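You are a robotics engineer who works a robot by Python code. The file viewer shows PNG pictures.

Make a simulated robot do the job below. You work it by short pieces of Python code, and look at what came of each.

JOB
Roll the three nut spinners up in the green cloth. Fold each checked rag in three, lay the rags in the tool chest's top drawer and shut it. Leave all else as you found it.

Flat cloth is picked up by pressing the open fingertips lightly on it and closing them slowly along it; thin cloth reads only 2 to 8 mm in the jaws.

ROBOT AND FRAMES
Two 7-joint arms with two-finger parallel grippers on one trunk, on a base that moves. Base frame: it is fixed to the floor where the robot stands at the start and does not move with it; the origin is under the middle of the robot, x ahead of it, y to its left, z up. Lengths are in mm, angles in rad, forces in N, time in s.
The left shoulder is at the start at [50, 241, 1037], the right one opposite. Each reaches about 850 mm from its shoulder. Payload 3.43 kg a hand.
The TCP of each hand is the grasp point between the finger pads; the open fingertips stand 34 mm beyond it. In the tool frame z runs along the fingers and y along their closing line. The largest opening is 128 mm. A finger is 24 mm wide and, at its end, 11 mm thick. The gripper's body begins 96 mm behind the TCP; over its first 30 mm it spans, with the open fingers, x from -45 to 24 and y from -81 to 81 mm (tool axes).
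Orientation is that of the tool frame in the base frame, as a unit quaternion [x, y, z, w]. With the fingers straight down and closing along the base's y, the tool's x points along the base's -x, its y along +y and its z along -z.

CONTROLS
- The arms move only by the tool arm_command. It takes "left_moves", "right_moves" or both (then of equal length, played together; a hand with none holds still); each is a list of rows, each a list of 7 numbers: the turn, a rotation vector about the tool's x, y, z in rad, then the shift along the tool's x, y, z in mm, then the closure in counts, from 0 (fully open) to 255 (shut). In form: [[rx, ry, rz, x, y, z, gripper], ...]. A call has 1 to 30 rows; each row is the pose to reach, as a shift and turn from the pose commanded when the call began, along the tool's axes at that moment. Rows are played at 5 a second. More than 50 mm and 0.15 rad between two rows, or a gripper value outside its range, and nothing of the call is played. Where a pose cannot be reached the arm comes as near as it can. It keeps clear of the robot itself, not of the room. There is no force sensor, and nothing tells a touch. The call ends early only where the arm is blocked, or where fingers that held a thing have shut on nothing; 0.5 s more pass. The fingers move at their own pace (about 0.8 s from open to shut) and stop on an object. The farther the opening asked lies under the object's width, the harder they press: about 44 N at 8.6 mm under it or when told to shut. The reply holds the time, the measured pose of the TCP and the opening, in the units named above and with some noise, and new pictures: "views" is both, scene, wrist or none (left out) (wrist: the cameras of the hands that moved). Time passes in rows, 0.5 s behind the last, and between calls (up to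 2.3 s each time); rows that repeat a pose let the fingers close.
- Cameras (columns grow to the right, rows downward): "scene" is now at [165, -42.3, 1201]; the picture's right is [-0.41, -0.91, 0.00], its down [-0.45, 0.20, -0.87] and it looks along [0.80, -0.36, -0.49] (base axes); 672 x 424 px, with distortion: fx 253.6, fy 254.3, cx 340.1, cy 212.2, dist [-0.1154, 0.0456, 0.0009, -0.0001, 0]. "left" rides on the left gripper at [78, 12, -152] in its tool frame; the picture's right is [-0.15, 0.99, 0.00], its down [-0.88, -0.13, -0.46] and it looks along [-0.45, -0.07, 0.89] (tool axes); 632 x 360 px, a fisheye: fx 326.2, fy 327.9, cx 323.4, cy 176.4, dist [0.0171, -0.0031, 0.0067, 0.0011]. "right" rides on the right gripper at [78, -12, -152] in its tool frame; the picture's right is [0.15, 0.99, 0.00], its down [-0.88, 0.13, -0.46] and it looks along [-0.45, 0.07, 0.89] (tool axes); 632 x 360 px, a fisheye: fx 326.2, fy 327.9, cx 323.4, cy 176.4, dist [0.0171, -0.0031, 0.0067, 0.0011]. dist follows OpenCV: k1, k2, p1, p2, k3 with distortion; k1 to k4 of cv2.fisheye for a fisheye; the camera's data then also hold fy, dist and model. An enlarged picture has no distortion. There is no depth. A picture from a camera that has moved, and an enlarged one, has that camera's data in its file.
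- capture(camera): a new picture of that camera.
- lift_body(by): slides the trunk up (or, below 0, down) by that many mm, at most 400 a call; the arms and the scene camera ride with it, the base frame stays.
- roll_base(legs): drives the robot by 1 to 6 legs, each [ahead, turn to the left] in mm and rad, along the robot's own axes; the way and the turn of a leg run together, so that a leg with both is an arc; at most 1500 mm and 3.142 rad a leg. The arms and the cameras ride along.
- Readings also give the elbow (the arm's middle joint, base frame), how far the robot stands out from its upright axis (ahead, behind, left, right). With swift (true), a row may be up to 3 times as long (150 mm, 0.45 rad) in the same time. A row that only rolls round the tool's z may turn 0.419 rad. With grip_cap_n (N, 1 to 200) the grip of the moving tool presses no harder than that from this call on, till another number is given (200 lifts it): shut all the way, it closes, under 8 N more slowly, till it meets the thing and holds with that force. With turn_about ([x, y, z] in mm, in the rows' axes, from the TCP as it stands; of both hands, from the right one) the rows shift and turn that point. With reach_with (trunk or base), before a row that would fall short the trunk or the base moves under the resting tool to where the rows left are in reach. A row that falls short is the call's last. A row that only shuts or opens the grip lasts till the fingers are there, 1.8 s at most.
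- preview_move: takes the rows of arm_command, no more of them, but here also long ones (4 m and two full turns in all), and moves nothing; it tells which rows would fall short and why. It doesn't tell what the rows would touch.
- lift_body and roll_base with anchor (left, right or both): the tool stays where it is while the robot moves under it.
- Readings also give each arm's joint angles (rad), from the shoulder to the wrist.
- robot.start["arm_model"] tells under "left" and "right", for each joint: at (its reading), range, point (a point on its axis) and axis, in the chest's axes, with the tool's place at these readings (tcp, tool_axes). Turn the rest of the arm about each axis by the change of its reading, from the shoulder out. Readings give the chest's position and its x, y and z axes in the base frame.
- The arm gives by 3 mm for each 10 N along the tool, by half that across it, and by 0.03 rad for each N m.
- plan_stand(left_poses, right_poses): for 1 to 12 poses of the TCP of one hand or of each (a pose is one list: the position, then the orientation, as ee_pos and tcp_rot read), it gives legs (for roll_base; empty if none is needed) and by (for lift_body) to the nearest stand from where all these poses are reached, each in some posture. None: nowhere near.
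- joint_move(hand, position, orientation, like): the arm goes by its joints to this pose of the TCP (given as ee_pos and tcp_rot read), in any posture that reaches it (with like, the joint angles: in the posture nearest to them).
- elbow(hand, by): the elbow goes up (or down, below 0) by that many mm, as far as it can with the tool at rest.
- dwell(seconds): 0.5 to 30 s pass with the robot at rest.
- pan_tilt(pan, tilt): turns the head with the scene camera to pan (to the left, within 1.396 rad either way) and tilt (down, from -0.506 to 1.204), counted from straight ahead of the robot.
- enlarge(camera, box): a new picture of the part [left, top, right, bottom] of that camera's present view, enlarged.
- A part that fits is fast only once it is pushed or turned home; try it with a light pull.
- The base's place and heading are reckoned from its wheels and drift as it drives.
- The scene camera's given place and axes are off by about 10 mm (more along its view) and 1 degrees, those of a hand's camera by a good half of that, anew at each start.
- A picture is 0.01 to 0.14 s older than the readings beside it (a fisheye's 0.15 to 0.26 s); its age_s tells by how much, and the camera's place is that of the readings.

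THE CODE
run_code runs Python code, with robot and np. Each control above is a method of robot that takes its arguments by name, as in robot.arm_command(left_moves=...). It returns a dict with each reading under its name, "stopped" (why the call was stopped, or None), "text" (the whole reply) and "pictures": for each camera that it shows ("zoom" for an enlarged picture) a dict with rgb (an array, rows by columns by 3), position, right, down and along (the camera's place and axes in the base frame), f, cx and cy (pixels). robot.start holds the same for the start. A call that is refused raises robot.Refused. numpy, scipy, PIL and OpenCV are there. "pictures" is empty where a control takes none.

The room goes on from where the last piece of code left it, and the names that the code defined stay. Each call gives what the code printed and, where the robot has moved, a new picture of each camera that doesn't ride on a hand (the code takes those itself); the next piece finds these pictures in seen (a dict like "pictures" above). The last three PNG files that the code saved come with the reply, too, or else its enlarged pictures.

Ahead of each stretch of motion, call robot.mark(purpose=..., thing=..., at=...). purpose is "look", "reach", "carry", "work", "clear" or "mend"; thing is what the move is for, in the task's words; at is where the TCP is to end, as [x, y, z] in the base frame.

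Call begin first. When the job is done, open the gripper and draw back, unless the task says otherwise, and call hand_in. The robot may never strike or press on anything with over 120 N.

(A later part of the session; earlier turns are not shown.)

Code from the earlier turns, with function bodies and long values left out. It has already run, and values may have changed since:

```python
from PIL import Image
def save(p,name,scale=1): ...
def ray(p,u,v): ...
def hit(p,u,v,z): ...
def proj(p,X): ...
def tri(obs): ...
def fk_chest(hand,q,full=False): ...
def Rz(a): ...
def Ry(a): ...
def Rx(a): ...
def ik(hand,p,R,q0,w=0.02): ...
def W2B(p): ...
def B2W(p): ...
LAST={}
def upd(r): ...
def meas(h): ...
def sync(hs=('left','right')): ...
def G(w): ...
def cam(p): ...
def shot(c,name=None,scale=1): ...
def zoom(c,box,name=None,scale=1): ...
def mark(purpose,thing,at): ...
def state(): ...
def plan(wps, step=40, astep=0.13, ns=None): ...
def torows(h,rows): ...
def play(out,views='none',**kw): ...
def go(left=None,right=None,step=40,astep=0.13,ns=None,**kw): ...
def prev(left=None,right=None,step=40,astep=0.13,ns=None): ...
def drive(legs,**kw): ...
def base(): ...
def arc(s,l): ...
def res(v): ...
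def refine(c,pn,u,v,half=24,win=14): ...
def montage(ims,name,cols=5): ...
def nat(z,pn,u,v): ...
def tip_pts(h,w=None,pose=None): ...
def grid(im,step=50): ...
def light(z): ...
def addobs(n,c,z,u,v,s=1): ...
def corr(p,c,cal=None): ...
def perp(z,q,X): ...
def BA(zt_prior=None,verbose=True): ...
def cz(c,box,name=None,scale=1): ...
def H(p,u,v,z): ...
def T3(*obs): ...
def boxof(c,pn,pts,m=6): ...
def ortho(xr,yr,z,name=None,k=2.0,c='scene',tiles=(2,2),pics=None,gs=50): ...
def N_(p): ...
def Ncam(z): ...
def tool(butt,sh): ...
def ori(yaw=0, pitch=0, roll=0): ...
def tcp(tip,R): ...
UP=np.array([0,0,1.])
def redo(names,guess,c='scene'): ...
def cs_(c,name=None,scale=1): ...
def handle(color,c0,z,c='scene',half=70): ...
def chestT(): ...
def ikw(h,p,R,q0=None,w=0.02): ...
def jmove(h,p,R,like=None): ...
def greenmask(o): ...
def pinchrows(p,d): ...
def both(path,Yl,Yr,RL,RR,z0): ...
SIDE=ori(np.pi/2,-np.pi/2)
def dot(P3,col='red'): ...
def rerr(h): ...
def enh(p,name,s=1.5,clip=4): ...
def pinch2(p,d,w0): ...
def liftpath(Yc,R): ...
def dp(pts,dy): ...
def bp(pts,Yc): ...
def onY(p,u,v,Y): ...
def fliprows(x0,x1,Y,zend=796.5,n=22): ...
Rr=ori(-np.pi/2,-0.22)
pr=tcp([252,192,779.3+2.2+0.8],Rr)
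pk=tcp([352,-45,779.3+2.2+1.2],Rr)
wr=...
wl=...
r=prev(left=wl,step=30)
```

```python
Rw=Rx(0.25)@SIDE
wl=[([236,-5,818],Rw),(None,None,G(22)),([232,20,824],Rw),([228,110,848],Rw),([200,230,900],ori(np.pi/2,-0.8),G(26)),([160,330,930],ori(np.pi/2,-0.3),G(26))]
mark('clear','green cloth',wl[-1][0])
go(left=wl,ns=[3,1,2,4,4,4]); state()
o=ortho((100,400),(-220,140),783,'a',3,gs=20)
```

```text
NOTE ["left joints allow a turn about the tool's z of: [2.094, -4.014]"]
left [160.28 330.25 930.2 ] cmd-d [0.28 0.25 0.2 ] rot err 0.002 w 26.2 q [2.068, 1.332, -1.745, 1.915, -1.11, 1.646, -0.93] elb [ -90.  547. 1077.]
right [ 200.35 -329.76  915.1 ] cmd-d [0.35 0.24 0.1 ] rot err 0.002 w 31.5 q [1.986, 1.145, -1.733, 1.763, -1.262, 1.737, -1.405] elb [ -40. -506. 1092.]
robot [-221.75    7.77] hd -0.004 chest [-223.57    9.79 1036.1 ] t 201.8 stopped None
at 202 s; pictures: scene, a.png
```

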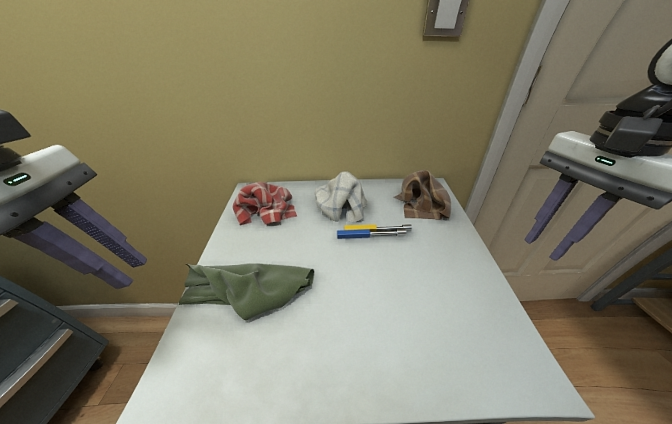

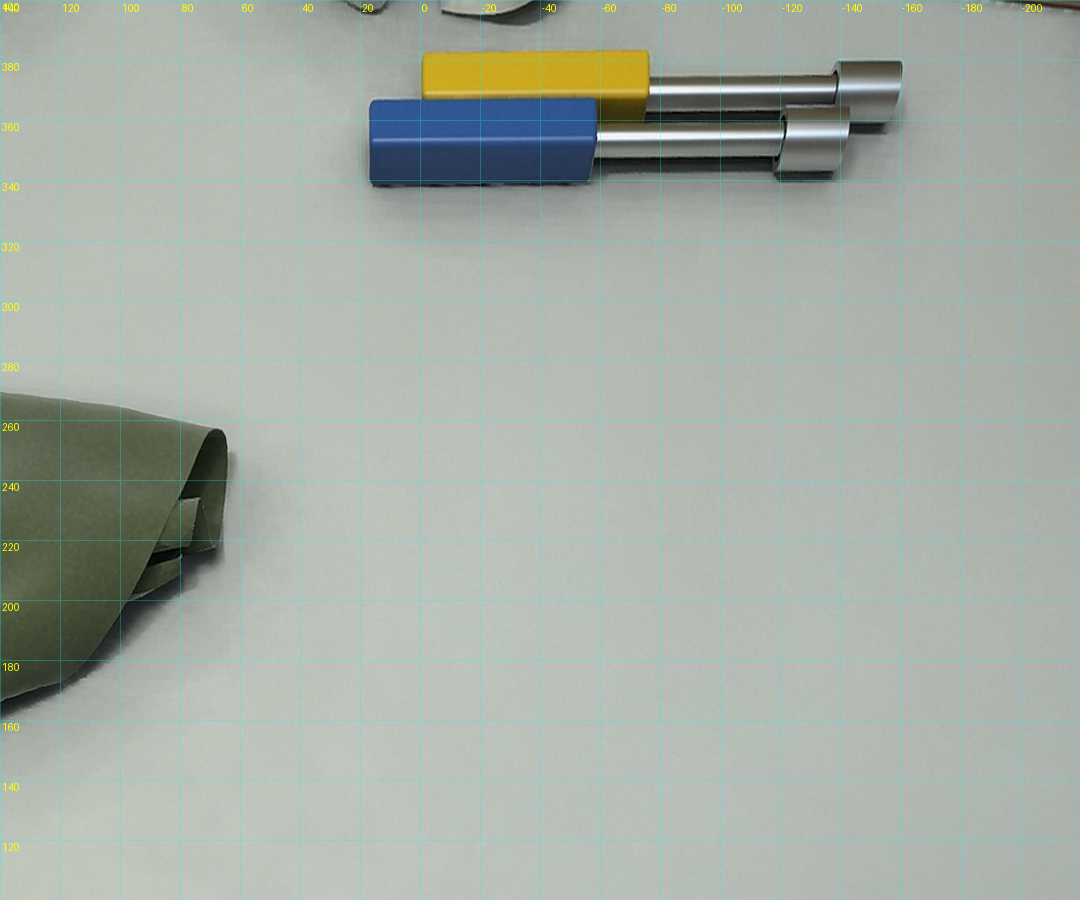

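```python
Za=cz('scene',[170,245,325,335],'a',1.5); Lc=cs_('left','left',1.6); Rc=cs_('right','right',1.6)
```

```text
at 202 s; pictures: a.png, left.png, right.png
```

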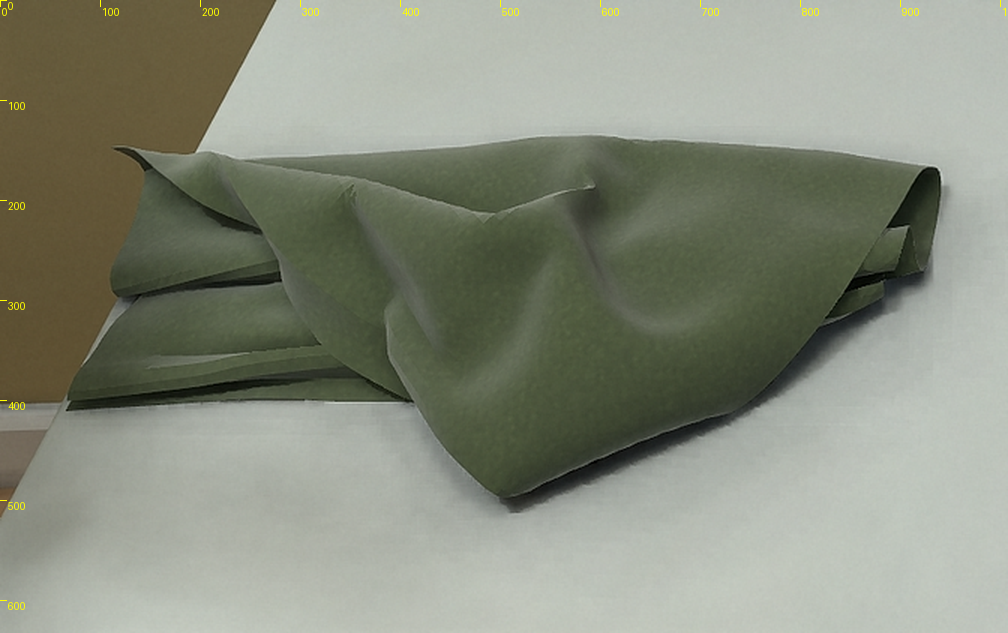

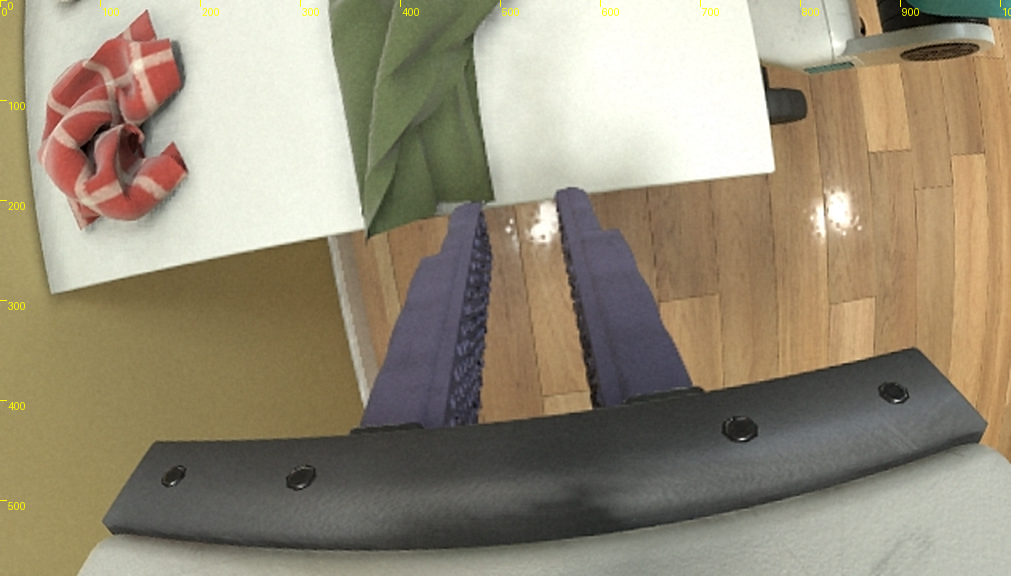

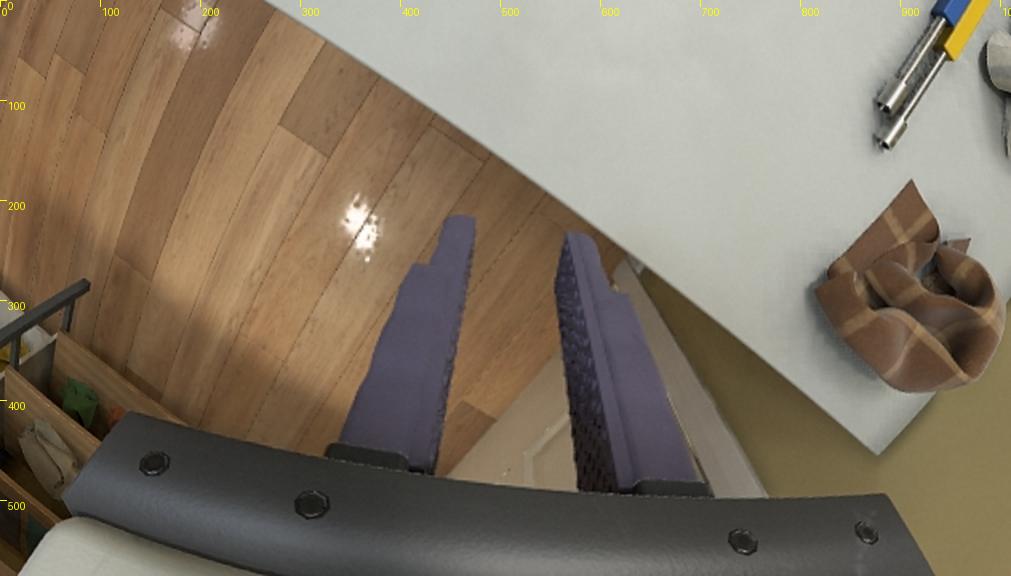

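```python
Zb=cz('left',[190,0,330,160],'a',1.4)
Zc=cz('left',[200,110,500,280],'b',1.4)
Zd=cz('scene',[285,255,325,295],None); Image.fromarray((255*(Zd['rgb']/255.)**0.6).astype(np.uint8)).save('c.png')
```

```text
at 202 s; pictures: a.png, b.png, c.png
```

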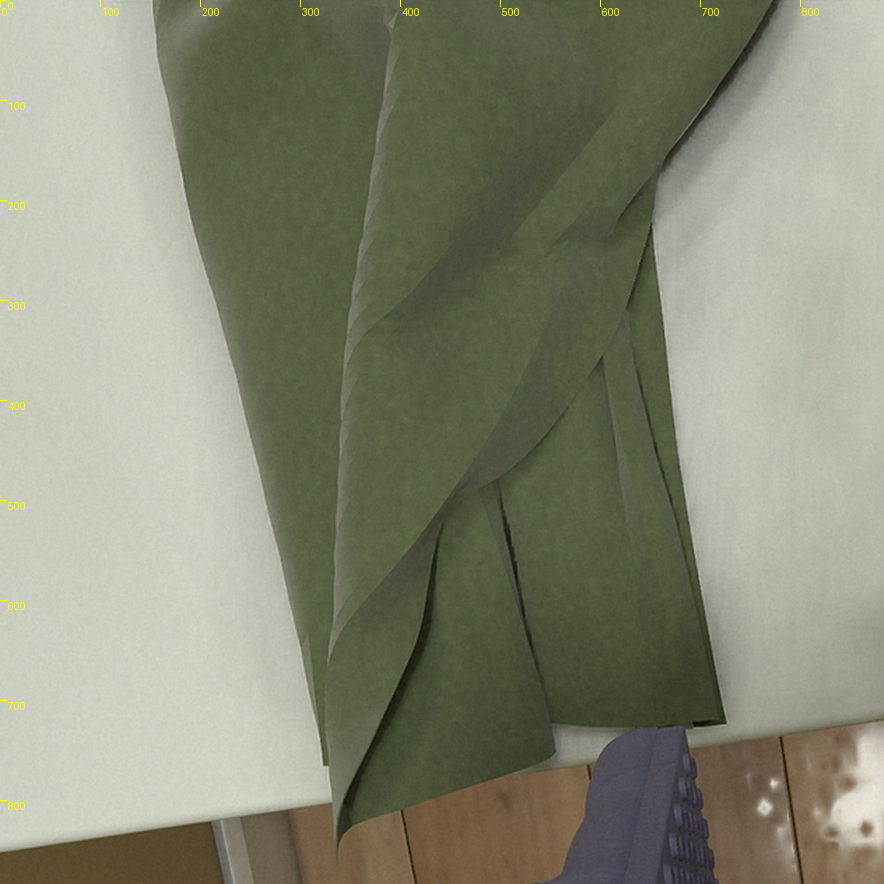

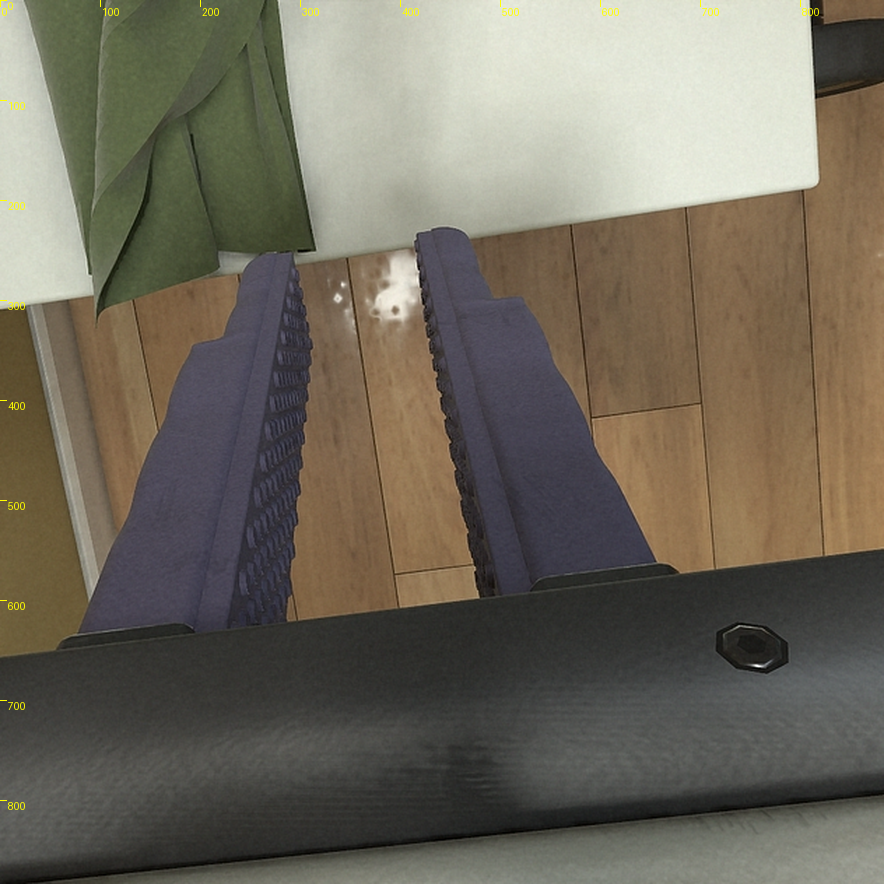

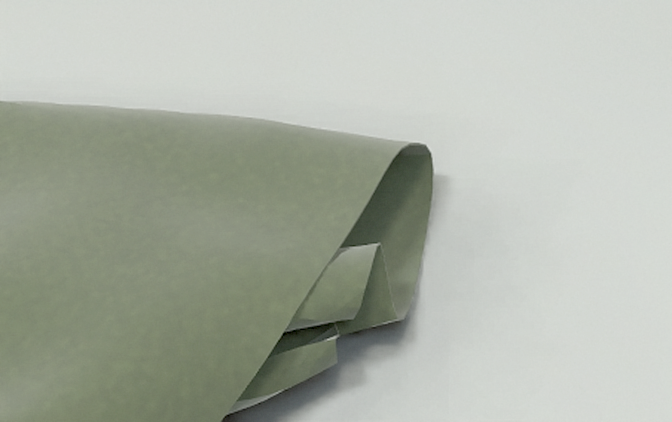

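```python
print('A',T3((Za,115,148),(Zb,336,862)))
print('inner corner',T3((Za,66,410),(Zb,727,723)),'fold',T3((Za,115,293),(Zb,555,752)),'far',T3((Za,148,172),(Zb,324,765)))
print('kink',T3((Za,215,153),(Zb,330,655)),T3((Za,355,185),(Zb,352,335)),T3((Za,488,218),(Zb,390,22)),T3((Za,280,262),(Zb,470,488)),T3((Za,388,315),(Zb,555,245)))
print('B',H(Za,500,497,795),H(Za,515,513,781),H(Za,935,170,810),H(Za,925,272,781))
Ze=cz('scene',[222,285,282,330],'c',1.4)
o=ortho((110,310),(40,350),790,'a',3.4,gs=20)
```

```text
A (array([261.27, 327.34, 796.67]), [1.5, 1.5])
inner corner (array([181.53, 312.11, 778.33]), [1.4, 1.4]) fold (array([216.87, 312.64, 782.91]), [1.5, 1.5]) far (array([255.29, 310.52, 797.49]), [3.0, 3.0])
kink (array([251.09, 288.29, 805.34]), [1.3, 1.3]) (array([232.43, 235.85, 812.75]), [0.2, 0.2]) (array([214.73, 190.22, 818.35]), [0.3, 0.3]) (array([221.54, 261.23, 791.05]), [0.2, 0.2]) (array([198.16, 221.2 , 794.86]), [1.5, 1.5])
B [143.7  173.38 795.  ] [146.47 173.61 781.  ] [234.2   63.22 810.  ] [218.33  67.58 781.  ]
at 202 s; pictures: c.png, a.png
```

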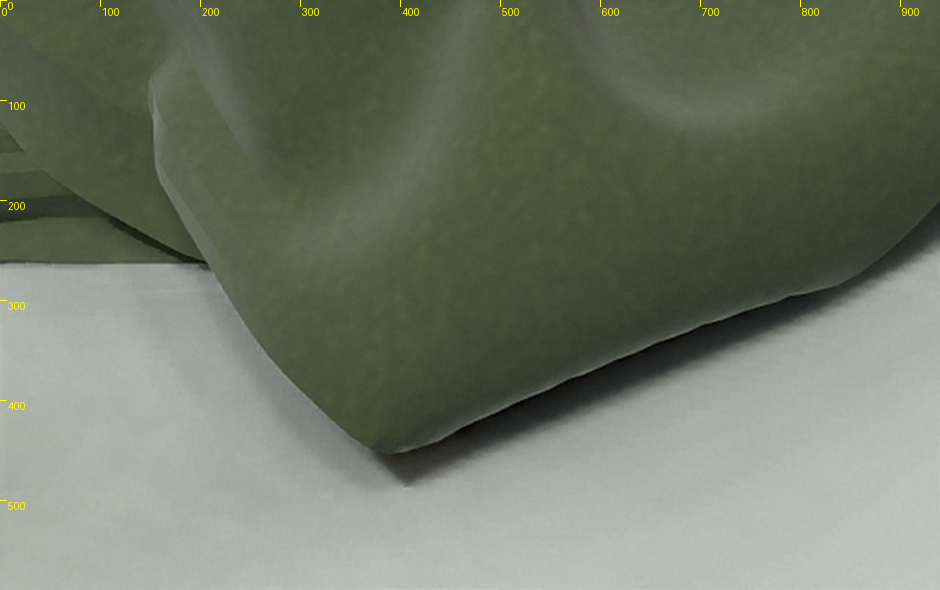

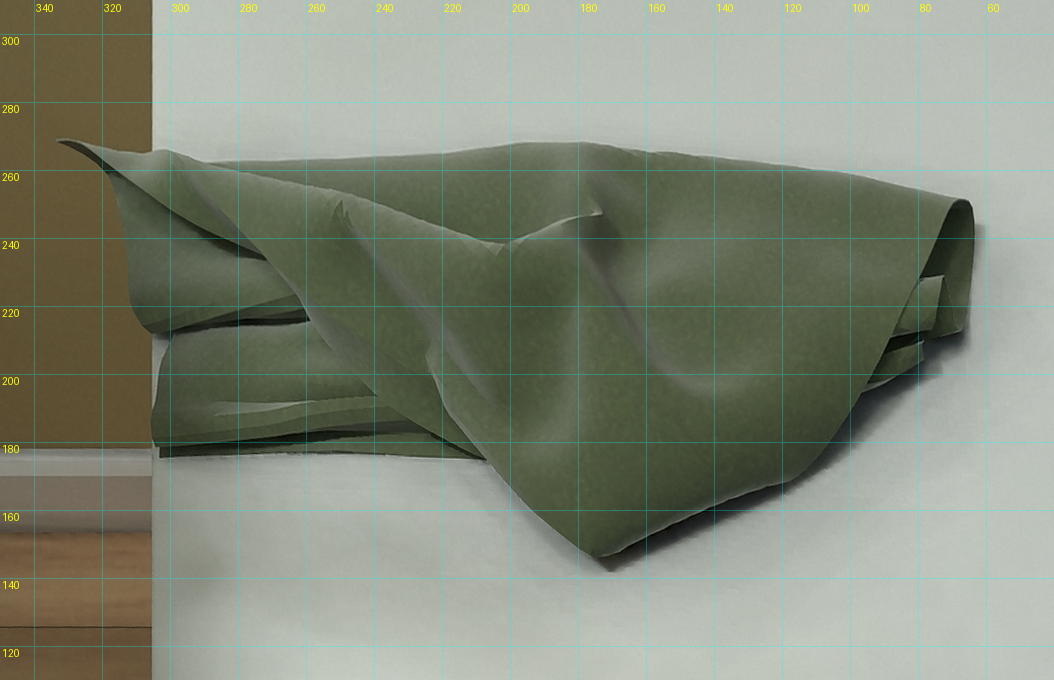

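```python
Rl=ori(np.pi/2,-0.05)
pl=tcp([193,293,781.0],Rl)
mark('mend','green cloth',pl)
go(left=[(pl+35*UP,Rl,G(21)),(pl+6*UP,None),(pl,None)],step=[30,15,3]); state()
Lc=cz('left',[240,60,400,200],'left',1.3)
```

```text
NOTE ["left joints allow a turn about the tool's z of: [2.269, -3.665]"]
left [193.37 294.6  816.1 ] cmd-d [ 0.37 -0.1   1.14] rot err 0.006 w 20.5 q [1.883, 1.089, -1.901, 1.963, -1.422, 1.436, -0.73] elb [ -18.  517. 1080.]
right [ 200.16 -329.88  915.1 ] cmd-d [0.16 0.12 0.1 ] rot err 0.002 w 31.5 q [1.986, 1.145, -1.735, 1.763, -1.262, 1.737, -1.405] elb [ -40. -506. 1092.]
robot [-221.75    7.77] hd -0.004 chest [-223.76    9.67 1036.5 ] t 203.6 stopped None
at 204 s; pictures: scene, left.png
```

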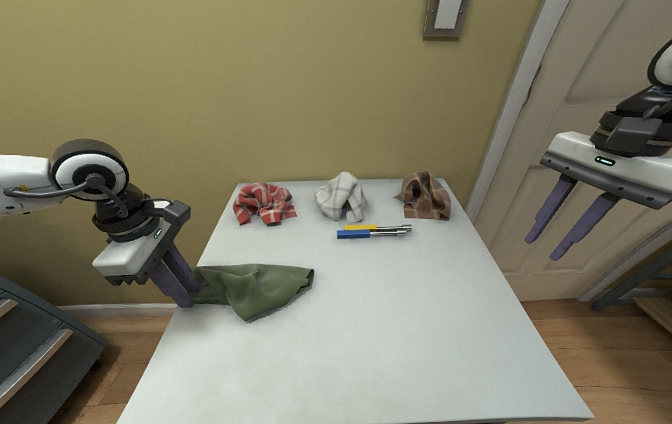

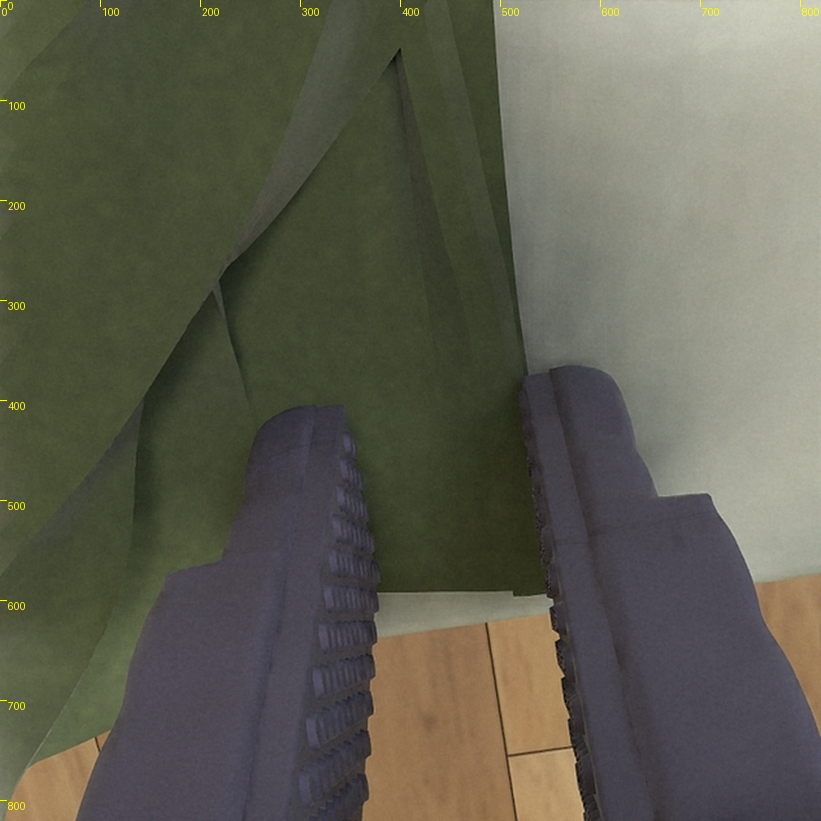

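```python
go(left=[(pl,None,G(16)),(pl,None,255),(None,None,255)],ns=[1,1,1],grip_cap_n=200); print(LAST['left_gripper_width'])
Rh=ori(np.pi/2,-0.45)
wl=[(pl+np.array([-8,-4,22]),None),([140,200,885],ori(np.pi/2,-0.2)),([140,130,990],Rh)]
mark('mend','green cloth',wl[-1][0])
go(left=wl,step=[12,22,22]); state()
```

```text
NOTE ["left joints allow a turn about the tool's z of: [2.269, -3.665]"]
1.5
NOTE ["left joints allow a turn about the tool's z of: [2.618, -3.84]"]
left [139.86 130.35 990.3 ] cmd-d [-0.14  0.35  0.3 ] rot err 0.003 w 1.5 q [2.072, 0.942, -1.59, 2.033, -0.937, 1.372, -0.436] elb [   1.  490. 1132.]
right [ 200.25 -329.77  915.  ] cmd-d [ 0.25  0.23 -0.  ] rot err 0.002 w 31.5 q [1.984, 1.147, -1.735, 1.765, -1.262, 1.735, -1.405] elb [ -40. -506. 1093.]
robot [-221.75    7.77] hd -0.004 chest [-223.57    9.79 1037.3 ] t 208.4 stopped None
at 209 s; pictures: scene
```

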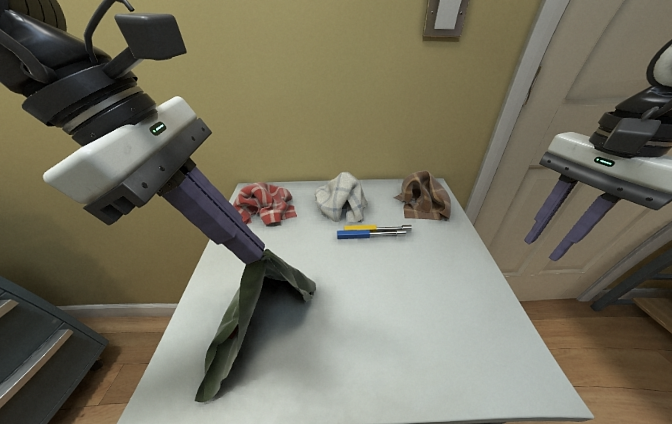

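```python
Rh=ori(np.pi/2,-1.0)
wl=[([215,135,1185],Rh)]
r=prev(left=wl)
mark('mend','green cloth',wl[-1][0])
go(left=wl,step=25); state()
Za=cz('scene',[150,10,400,400],'a',1.5); Rc=cs_('right','right',1.6)
```

```text
6 rows: every row is in reach
NOTE ["left joints allow a turn about the tool's z of: [2.443, -4.189]"]
left [ 215.29  135.92 1185.6 ] cmd-d [0.29 0.92 0.6 ] rot err 0.005 w 1.5 q [2.068, 0.876, -1.389, 1.44, -0.559, 1.428, -0.709] elb [  14.  476. 1141.]
right [ 200.35 -329.76  915.1 ] cmd-d [0.35 0.24 0.1 ] rot err 0.002 w 31.5 q [1.986, 1.145, -1.733, 1.763, -1.262, 1.737, -1.405] elb [ -40. -506. 1092.]
robot [-221.75    7.77] hd -0.004 chest [-223.57    9.79 1036.1 ] t 210.9 stopped None
at 212 s; pictures: scene, a.png, right.png
```

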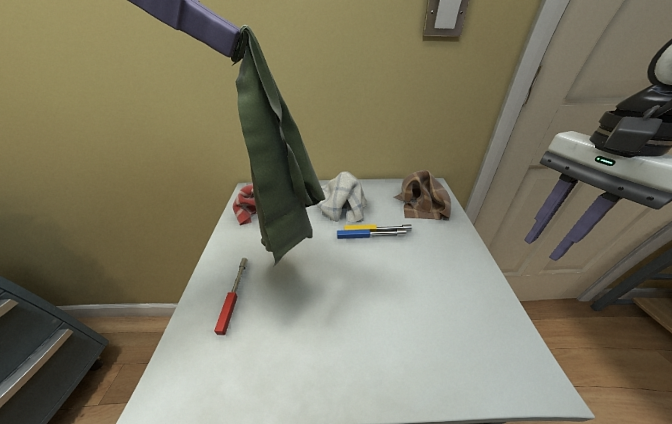

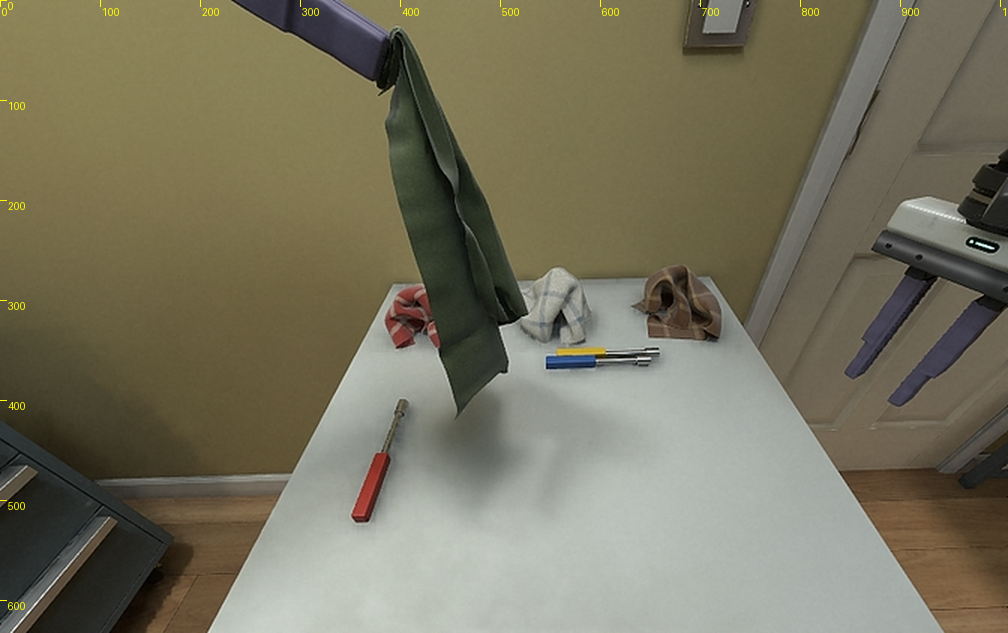

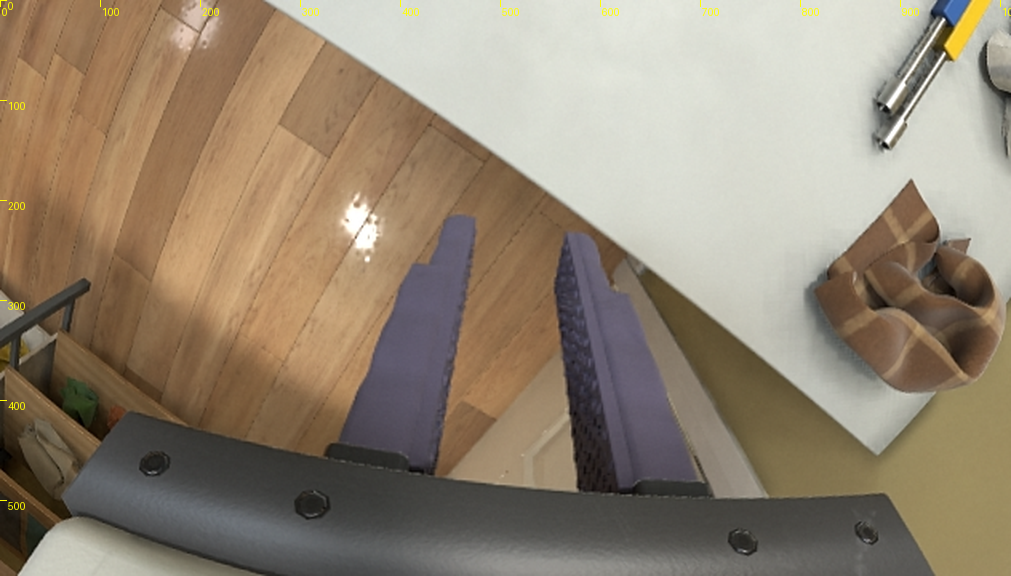

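```python
S=cs_('scene',None,1); Zr=cz('scene',[200,250,270,345],'a',1.5)
o=ortho((100,300),(140,280),794,'b',4,gs=20)
```

```text
at 215 s; pictures: a.png, b.png
```

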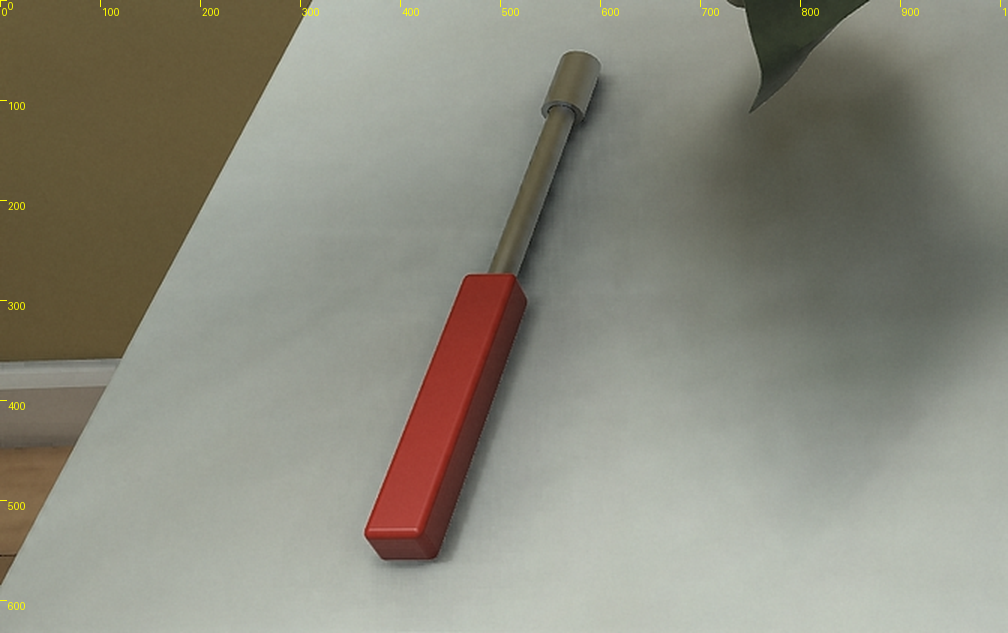

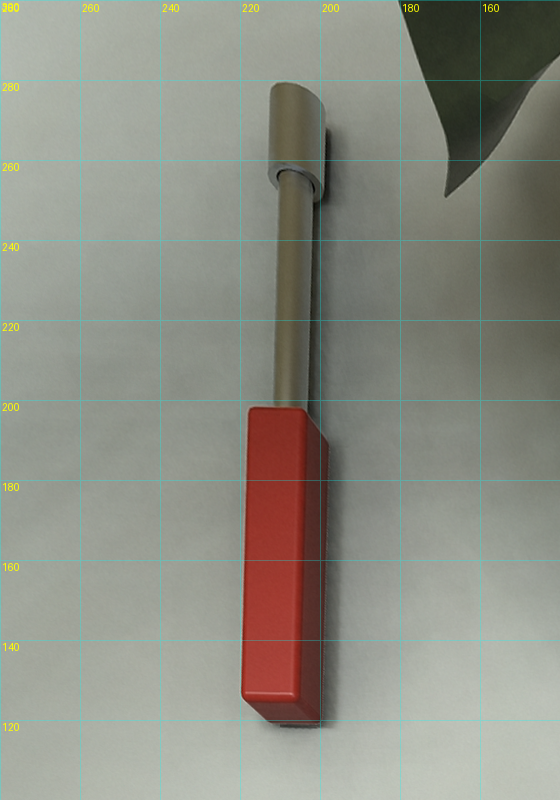

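```python
for roll in (0.0,0.1,0.2):
    Rr=Rx(roll)@ori(-0.02); pr=tcp([183,211.3,781.5],Rr)
    wl=[([190,300,1190],None),([165,430,1180],None),(None,None)]
    wr=[([190,-100,895],ori(-0.6,0),G(36)),([183,130,875],Rr),(pr+30*UP,Rr)]
    r=prev(left=wl,right=wr+[(pr,None)],step=38)
    if 'every row' in r['text']: break
print(roll,Rr[:,2])
if 'every row' in r['text']:
    mark('mend','red nut spinner',pr)
    go(left=wl,right=wr,step=38)
    go(right=[(pr+7*UP,None),(pr,None),(None,None,255)],ns=[2,2,1]); state()
```

```text
18 rows: left hand would fall short: row 12, 13, 14, 15, 16, 17, 18 (row 12: joint 3, 6 at its end (1 is at the shoulder); short by 9.0 mm and 0.0 rad; the last pose is in reach with the trunk moved by 50.0 mm; with reach_with the robot looks for a place from which the rows are in reach)
right hand would fall short: row 16, 17, 18 (row 16: the arm would meet the robot's body; short by 28.0 mm and 0.0 rad; no clear posture reaches the last pose from here; it does with the tool turned by [-0.035, -0.262, 0.0] rad about the base axes; with reach_with the robot looks for a place from which the rows are in reach)
18 rows: left hand would fall short: row 12, 13, 14, 15, 16, 17, 18 (row 12: joint 3, 6 at its end (1 is at the shoulder); short by 9.0 mm and 0.0 rad; the last pose is in reach with the trunk moved by 50.0 mm; with reach_with the robot looks for a place from which the rows are in reach)
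right hand would fall short: row 17, 18 (row 17: the arm would meet the robot's body; short by 18.0 mm and 0.0 rad; no clear posture reaches the last pose from here; it does with the tool turned by [0.157, -0.209, 0.017] rad about the base axes; with reach_with the robot looks for a place from which the rows are in reach)
18 rows: left hand would fall short: row 12, 13, 14, 15, 16, 17, 18 (row 12: joint 3, 6 at its end (1 is at the shoulder); short by 9.0 mm and 0.0 rad; the last pose is in reach with the trunk moved by 50.0 mm; with reach_with the robot looks for a place from which the rows are in reach)
0.2 [ 0.    0.2  -0.98]
at 215 s; pictures: scene
```

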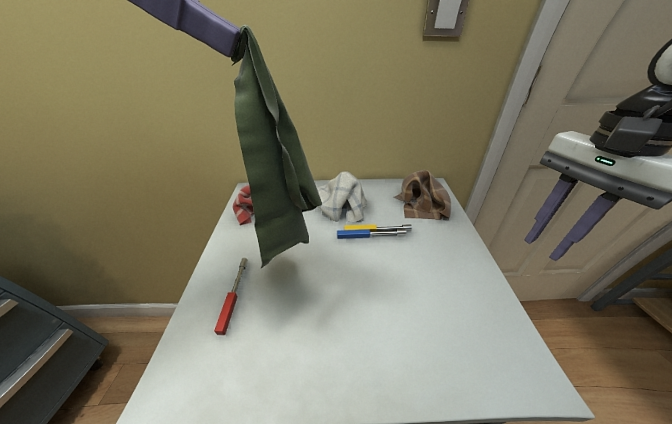

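```python
Rr=ori(-0.02,0.3); pr=tcp([183,211.3,779.3+3+1],Rr)
wl=[([205,290,1180],ori(np.pi/2+0.2,-1.0)),([195,425,1165],ori(np.pi/2+0.5,-1.0)),(None,None)]
wr=[([185,-100,895],ori(-0.6,0.1),G(36)),([175,130,875],Rr),(pr+30*UP,Rr)]
R2=ori(-np.pi/2,0.3); p2=tcp([312,-49,779.3+3+1.6],R2)
wc=[(pr+20*UP,None),([215,130,860],ori(-0.5,0.3)),(p2+30*UP,R2),(p2+6*UP,None),(p2,None),(None,None,G(24))]
r=prev(left=wl,right=wr+[(pr,None)]+wc,step=38)
if 'every row' in r['text']:
    mark('mend','red nut spinner',pr)
    go(left=wl,right=wr,step=38)
    go(right=[(pr+7*UP,None),(pr,None),(None,None,255)],ns=[2,2,1]); print(LAST['right_gripper_width'])
    if 12<LAST['right_gripper_width']<17:
        mark('mend','red nut spinner',p2)
        go(right=wc,step=[14,35,35,14,4,10]); state()
        Rc=cs_('right','right',1.6)
```

```text
35 rows: right hand would fall short: row 14, 15, 16, 17, 18, 19 (row 14: the arm would meet the robot's body; short by 26.0 mm and 0.0 rad; another posture of the arm reaches the last pose; with reach_with the robot looks for a place from which the rows are in reach)
at 215 s; pictures: scene
```

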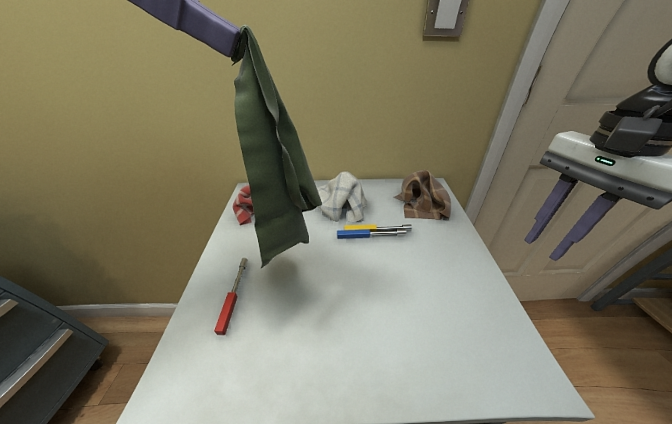

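```python
Rr=Rx(0.2)@ori(-0.02); pr=tcp([183,211.3,783.6],Rr)
wr=[([185,-100,895],ori(-0.6,0.0),G(30)),([178,130,875],Rr),(pr+30*UP,Rr,G(29))]
R2=ori(-np.pi/2); p2=tcp([312,-49,784.8],R2)
wc=[(pr+20*UP,None),([215,130,860],Rz(-0.5)@Rx(0.15)@ori(0)),(p2+30*UP,R2),(p2+6*UP,None),(p2,None),(None,None,G(24))]
r=prev(left=wl,right=wr+[(pr,None)]+wc,step=38)
if 'every row' in r['text']:
    mark('mend','red nut spinner',pr)
    go(left=wl,right=wr,step=38)
    go(right=[(pr+7*UP,None),(pr,None),(None,None,255)],ns=[2,2,1]); print(LAST['right_gripper_width'])
    if 12<LAST['right_gripper_width']<18:
        mark('mend','red nut spinner',p2)
        go(right=wc,step=[14,35,35,14,4,10]); state()
        Rc=cs_('right','right',1.6)
```

```text
35 rows: every row is in reach
NOTE ["left joints allow a turn about the tool's z of: [2.269, -3.665]", "right joints allow a turn about the tool's z of: [3.316, -1.222]"]
NOTE ["right joints allow a turn about the tool's z of: [3.665, -1.222]"]
13.7
NOTE ["right joints allow a turn about the tool's z of: [3.84, -2.269]"]
left [ 195.18  425.3  1165.3 ] cmd-d [0.18 0.3  0.3 ] rot err 0.003 w 1.5 q [2.143, 1.384, -1.347, 1.293, -0.785, 1.735, -0.735] elb [-111.  551. 1083.]
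right [311.75 -49.05 818.7 ] cmd-d [-0.25 -0.05 -0.1 ] rot err 0.004 w 23.9 q [1.766, 0.232, -1.833, 1.248, -1.321, 1.428, -0.599] elb [ 127. -285. 1092.]
robot [-221.75    7.77] hd -0.004 chest [-223.67    9.78 1037.1 ] t 225.3 stopped None
at 225 s; pictures: scene, right.png
```

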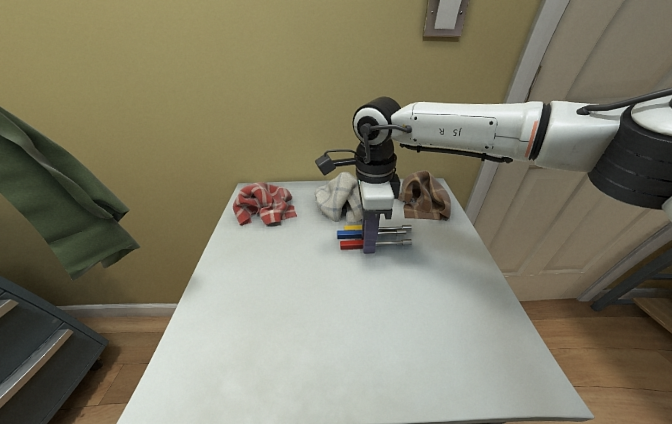

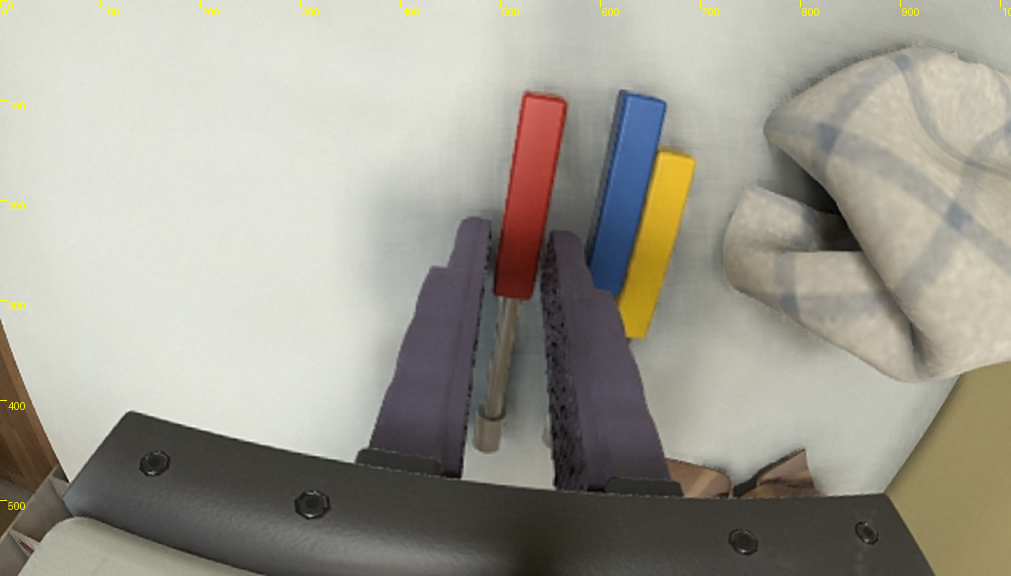

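```python
Rs=ori(-np.pi/2-0.4,-1.25)
wr=[(p2+28*UP,None),([230,-130,900],ori(-np.pi/2-0.15,-0.5),G(40)),([135,-110,955],Rs,G(50))]
wl=[(None,None),([205,290,1170],ori(np.pi/2+0.3,-1.0)),([215,150,1170],ori(np.pi/2+0.1,-1.0))]
r=prev(left=wl,right=wr,step=28)
if 'every row' in r['text']:
    mark('mend','green cloth',wr[-1][0])
    go(left=wl,right=wr,step=[16,26,26]); state()
```

```text
13 rows: every row is in reach
NOTE ["left joints allow a turn about the tool's z of: [2.618, -4.189]", "right joints allow a turn about the tool's z of: [3.665, -2.269]"]
left [ 214.93  149.96 1170.4 ] cmd-d [-0.07 -0.04  0.4 ] rot err 0.006 w 1.5 q [2.049, 0.972, -1.379, 1.564, -0.623, 1.347, -0.634] elb [  -5.  496. 1128.]
right [ 134.67 -110.3   954.8 ] cmd-d [-0.33 -0.3  -0.2 ] rot err 0.004 w 50.5 q [1.602, 1.564, -1.637, 2.478, -0.915, 0.391, -0.733] elb [-152. -541. 1036.]
robot [-221.75    7.77] hd -0.004 chest [-223.67    9.78 1037.1 ] t 228.9 stopped None
at 229 s; pictures: scene
```

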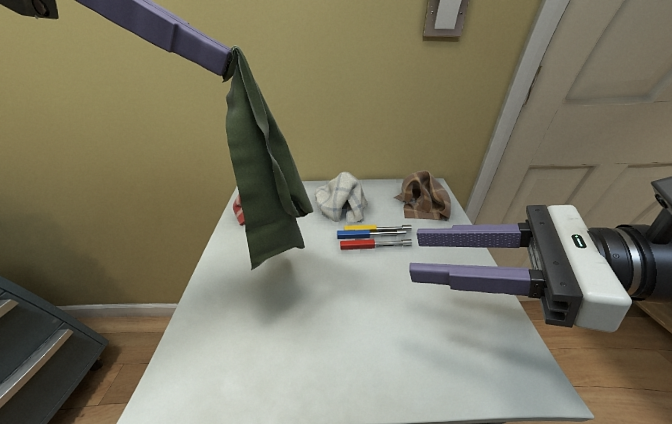

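```python
Rc=cs_('right','right',1.6); Za=cz('scene',[210,130,370,290],'a',1.4)
```

```text
at 231 s; pictures: right.png, a.png
```

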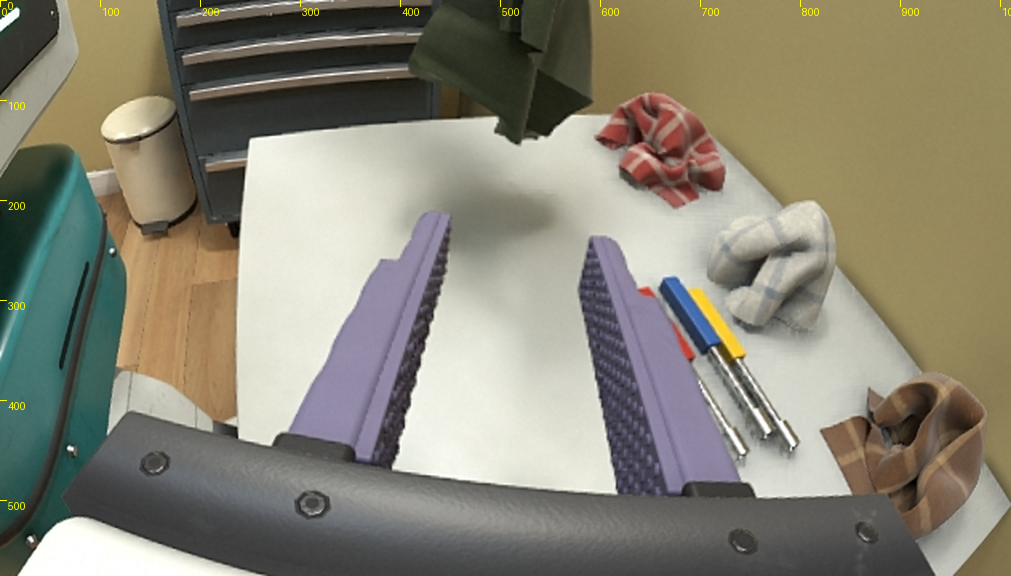

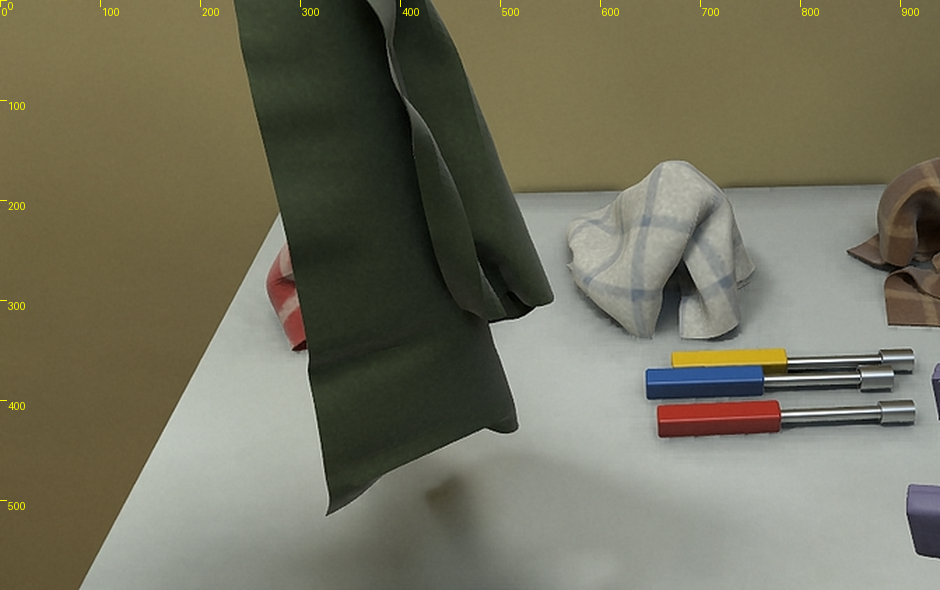

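```python
Zb=cz('right',[235,0,395,30],'b',1.5); Za=cz('scene',[270,165,330,230],'a',1.4); Zc=cz('scene',[205,35,330,165],'c',1.4)
```

```text
at 234 s; pictures: b.png, a.png, c.png
```

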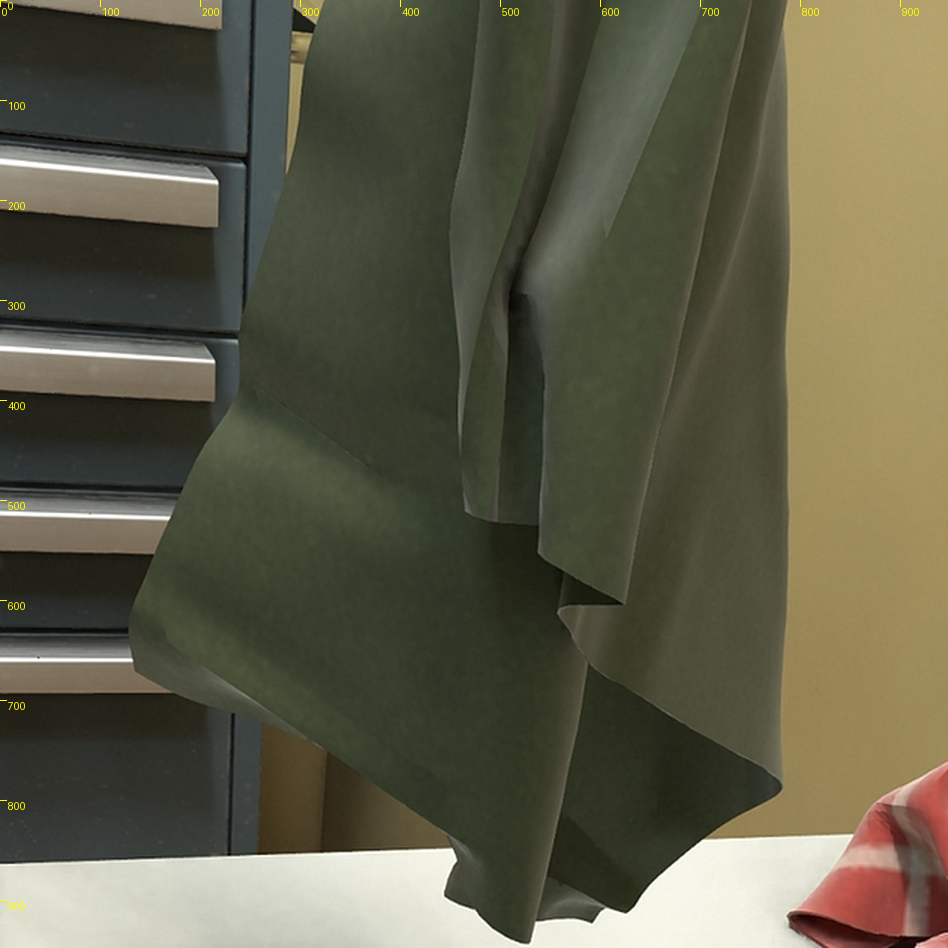

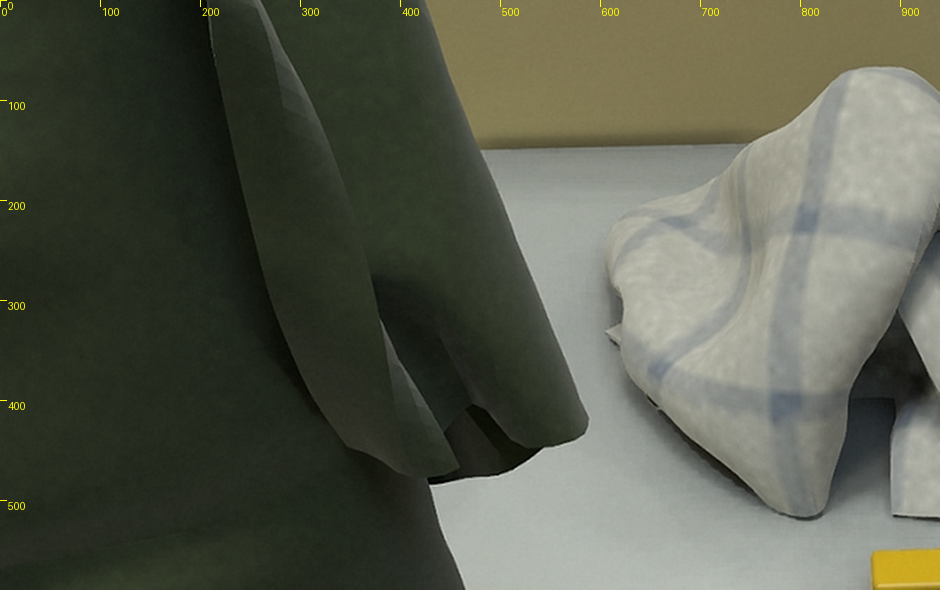

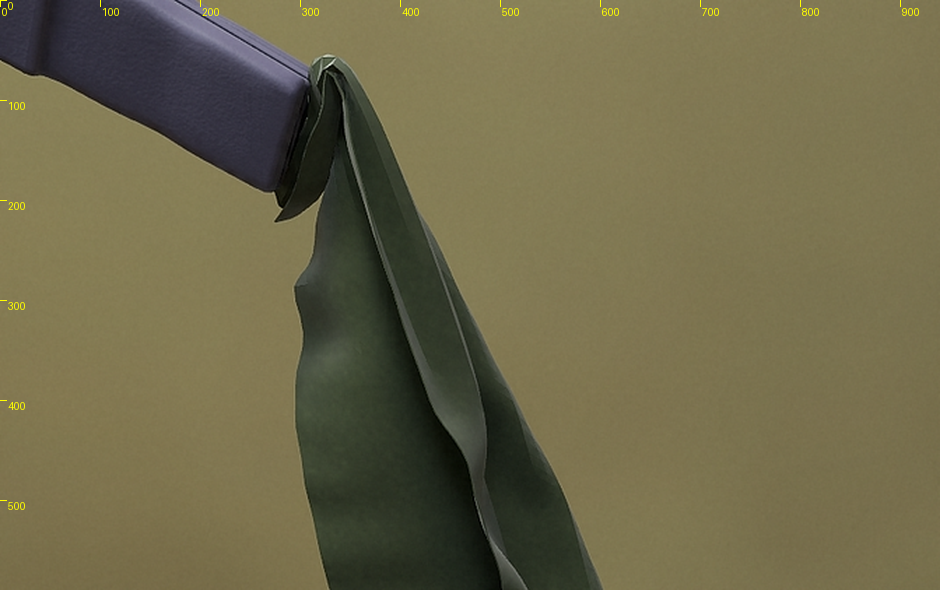

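```python
for a,b in(((347,447),(465,512)),((460,467),(497,522)),((470,405),(545,525)),((535,447),(538,552)),((588,425),(625,603)),((270,290),(450,235)),((375,275),(512,292))): print(a,b,T3((Za,*a),(Zb,*b)))
S=cs_('scene')
print('long-side corner',T3((S,252,269),(Zb,135,670)), 'lowest',T3((S,304,248),(Zb,528,943)))
```

```text
(347, 447) (465, 512) (array([193.26,  84.38, 973.77]), [3.0, 3.0])
(460, 467) (497, 522) (array([190.72,  67.81, 975.77]), [0.2, 0.2])
(470, 405) (545, 525) (array([199.96,  66.97, 977.32]), [1.7, 1.7])
(535, 447) (538, 552) (array([194.4 ,  57.32, 975.57]), [0.2, 0.2])
(588, 425) (625, 603) (array([207.49,  50.78, 969.84]), [0.6, 0.6])
(270, 290) (450, 235) (array([ 185.69,   88.58, 1010.39]), [0.4, 0.4])
(375, 275) (512, 292) (array([ 192.42,   76.03, 1006.99]), [1.0, 1.0])
long-side corner (array([144.67, 129.85, 925.13]), [1.3, 1.3]) lowest (array([209.46,  69.93, 895.68]), [0.2, 0.2])
at 234 s; pictures: none, as the robot has not moved
```

```python
Rh=ori(np.pi/2+1.5,-0.95); ph=np.array([285,175,1165.])
Rs=ori(-np.pi/2-0.85,-1.3); ps=np.array([150,10,965.])
wl=[(ph,Rh)]; wr=[(ps,Rs,G(40))]
r=prev(left=wl,right=wr,step=20,astep=0.1)
if 'every row' in r['text']:
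    mark('mend','green cloth',ps)
    go(left=wl,right=wr,step=20,astep=0.1); state()
```

```text
15 rows: right hand would fall short: row 2, 3, 4, 5, 6, 7, 8, 9, 10, 11, 12, 13, 14, 15 (row 2: joint 4 at its end (1 is at the shoulder); short by 5.0 mm and 0.017 rad; the last pose is in reach with the trunk moved by -150.0 mm; with reach_with the robot looks for a place from which the rows are in reach)
at 234 s; pictures: scene
```

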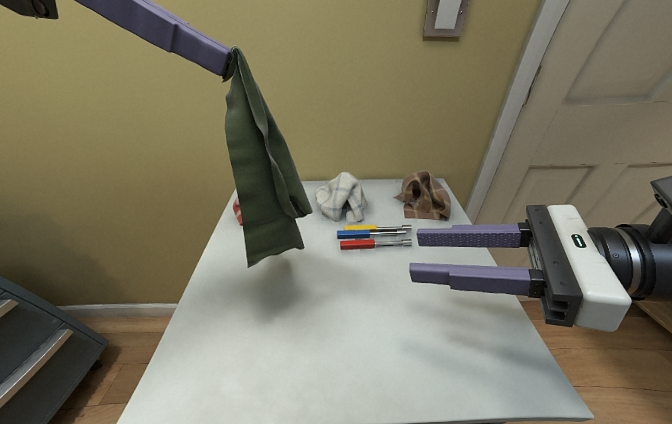

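```python
Rc=cs_('right','right',1.6); Za=cz('scene',[190,120,340,270],'a',1.5); Zb=cz('right',[230,0,410,60],'b',1.5)
```

```text
at 234 s; pictures: right.png, a.png, b.png
```

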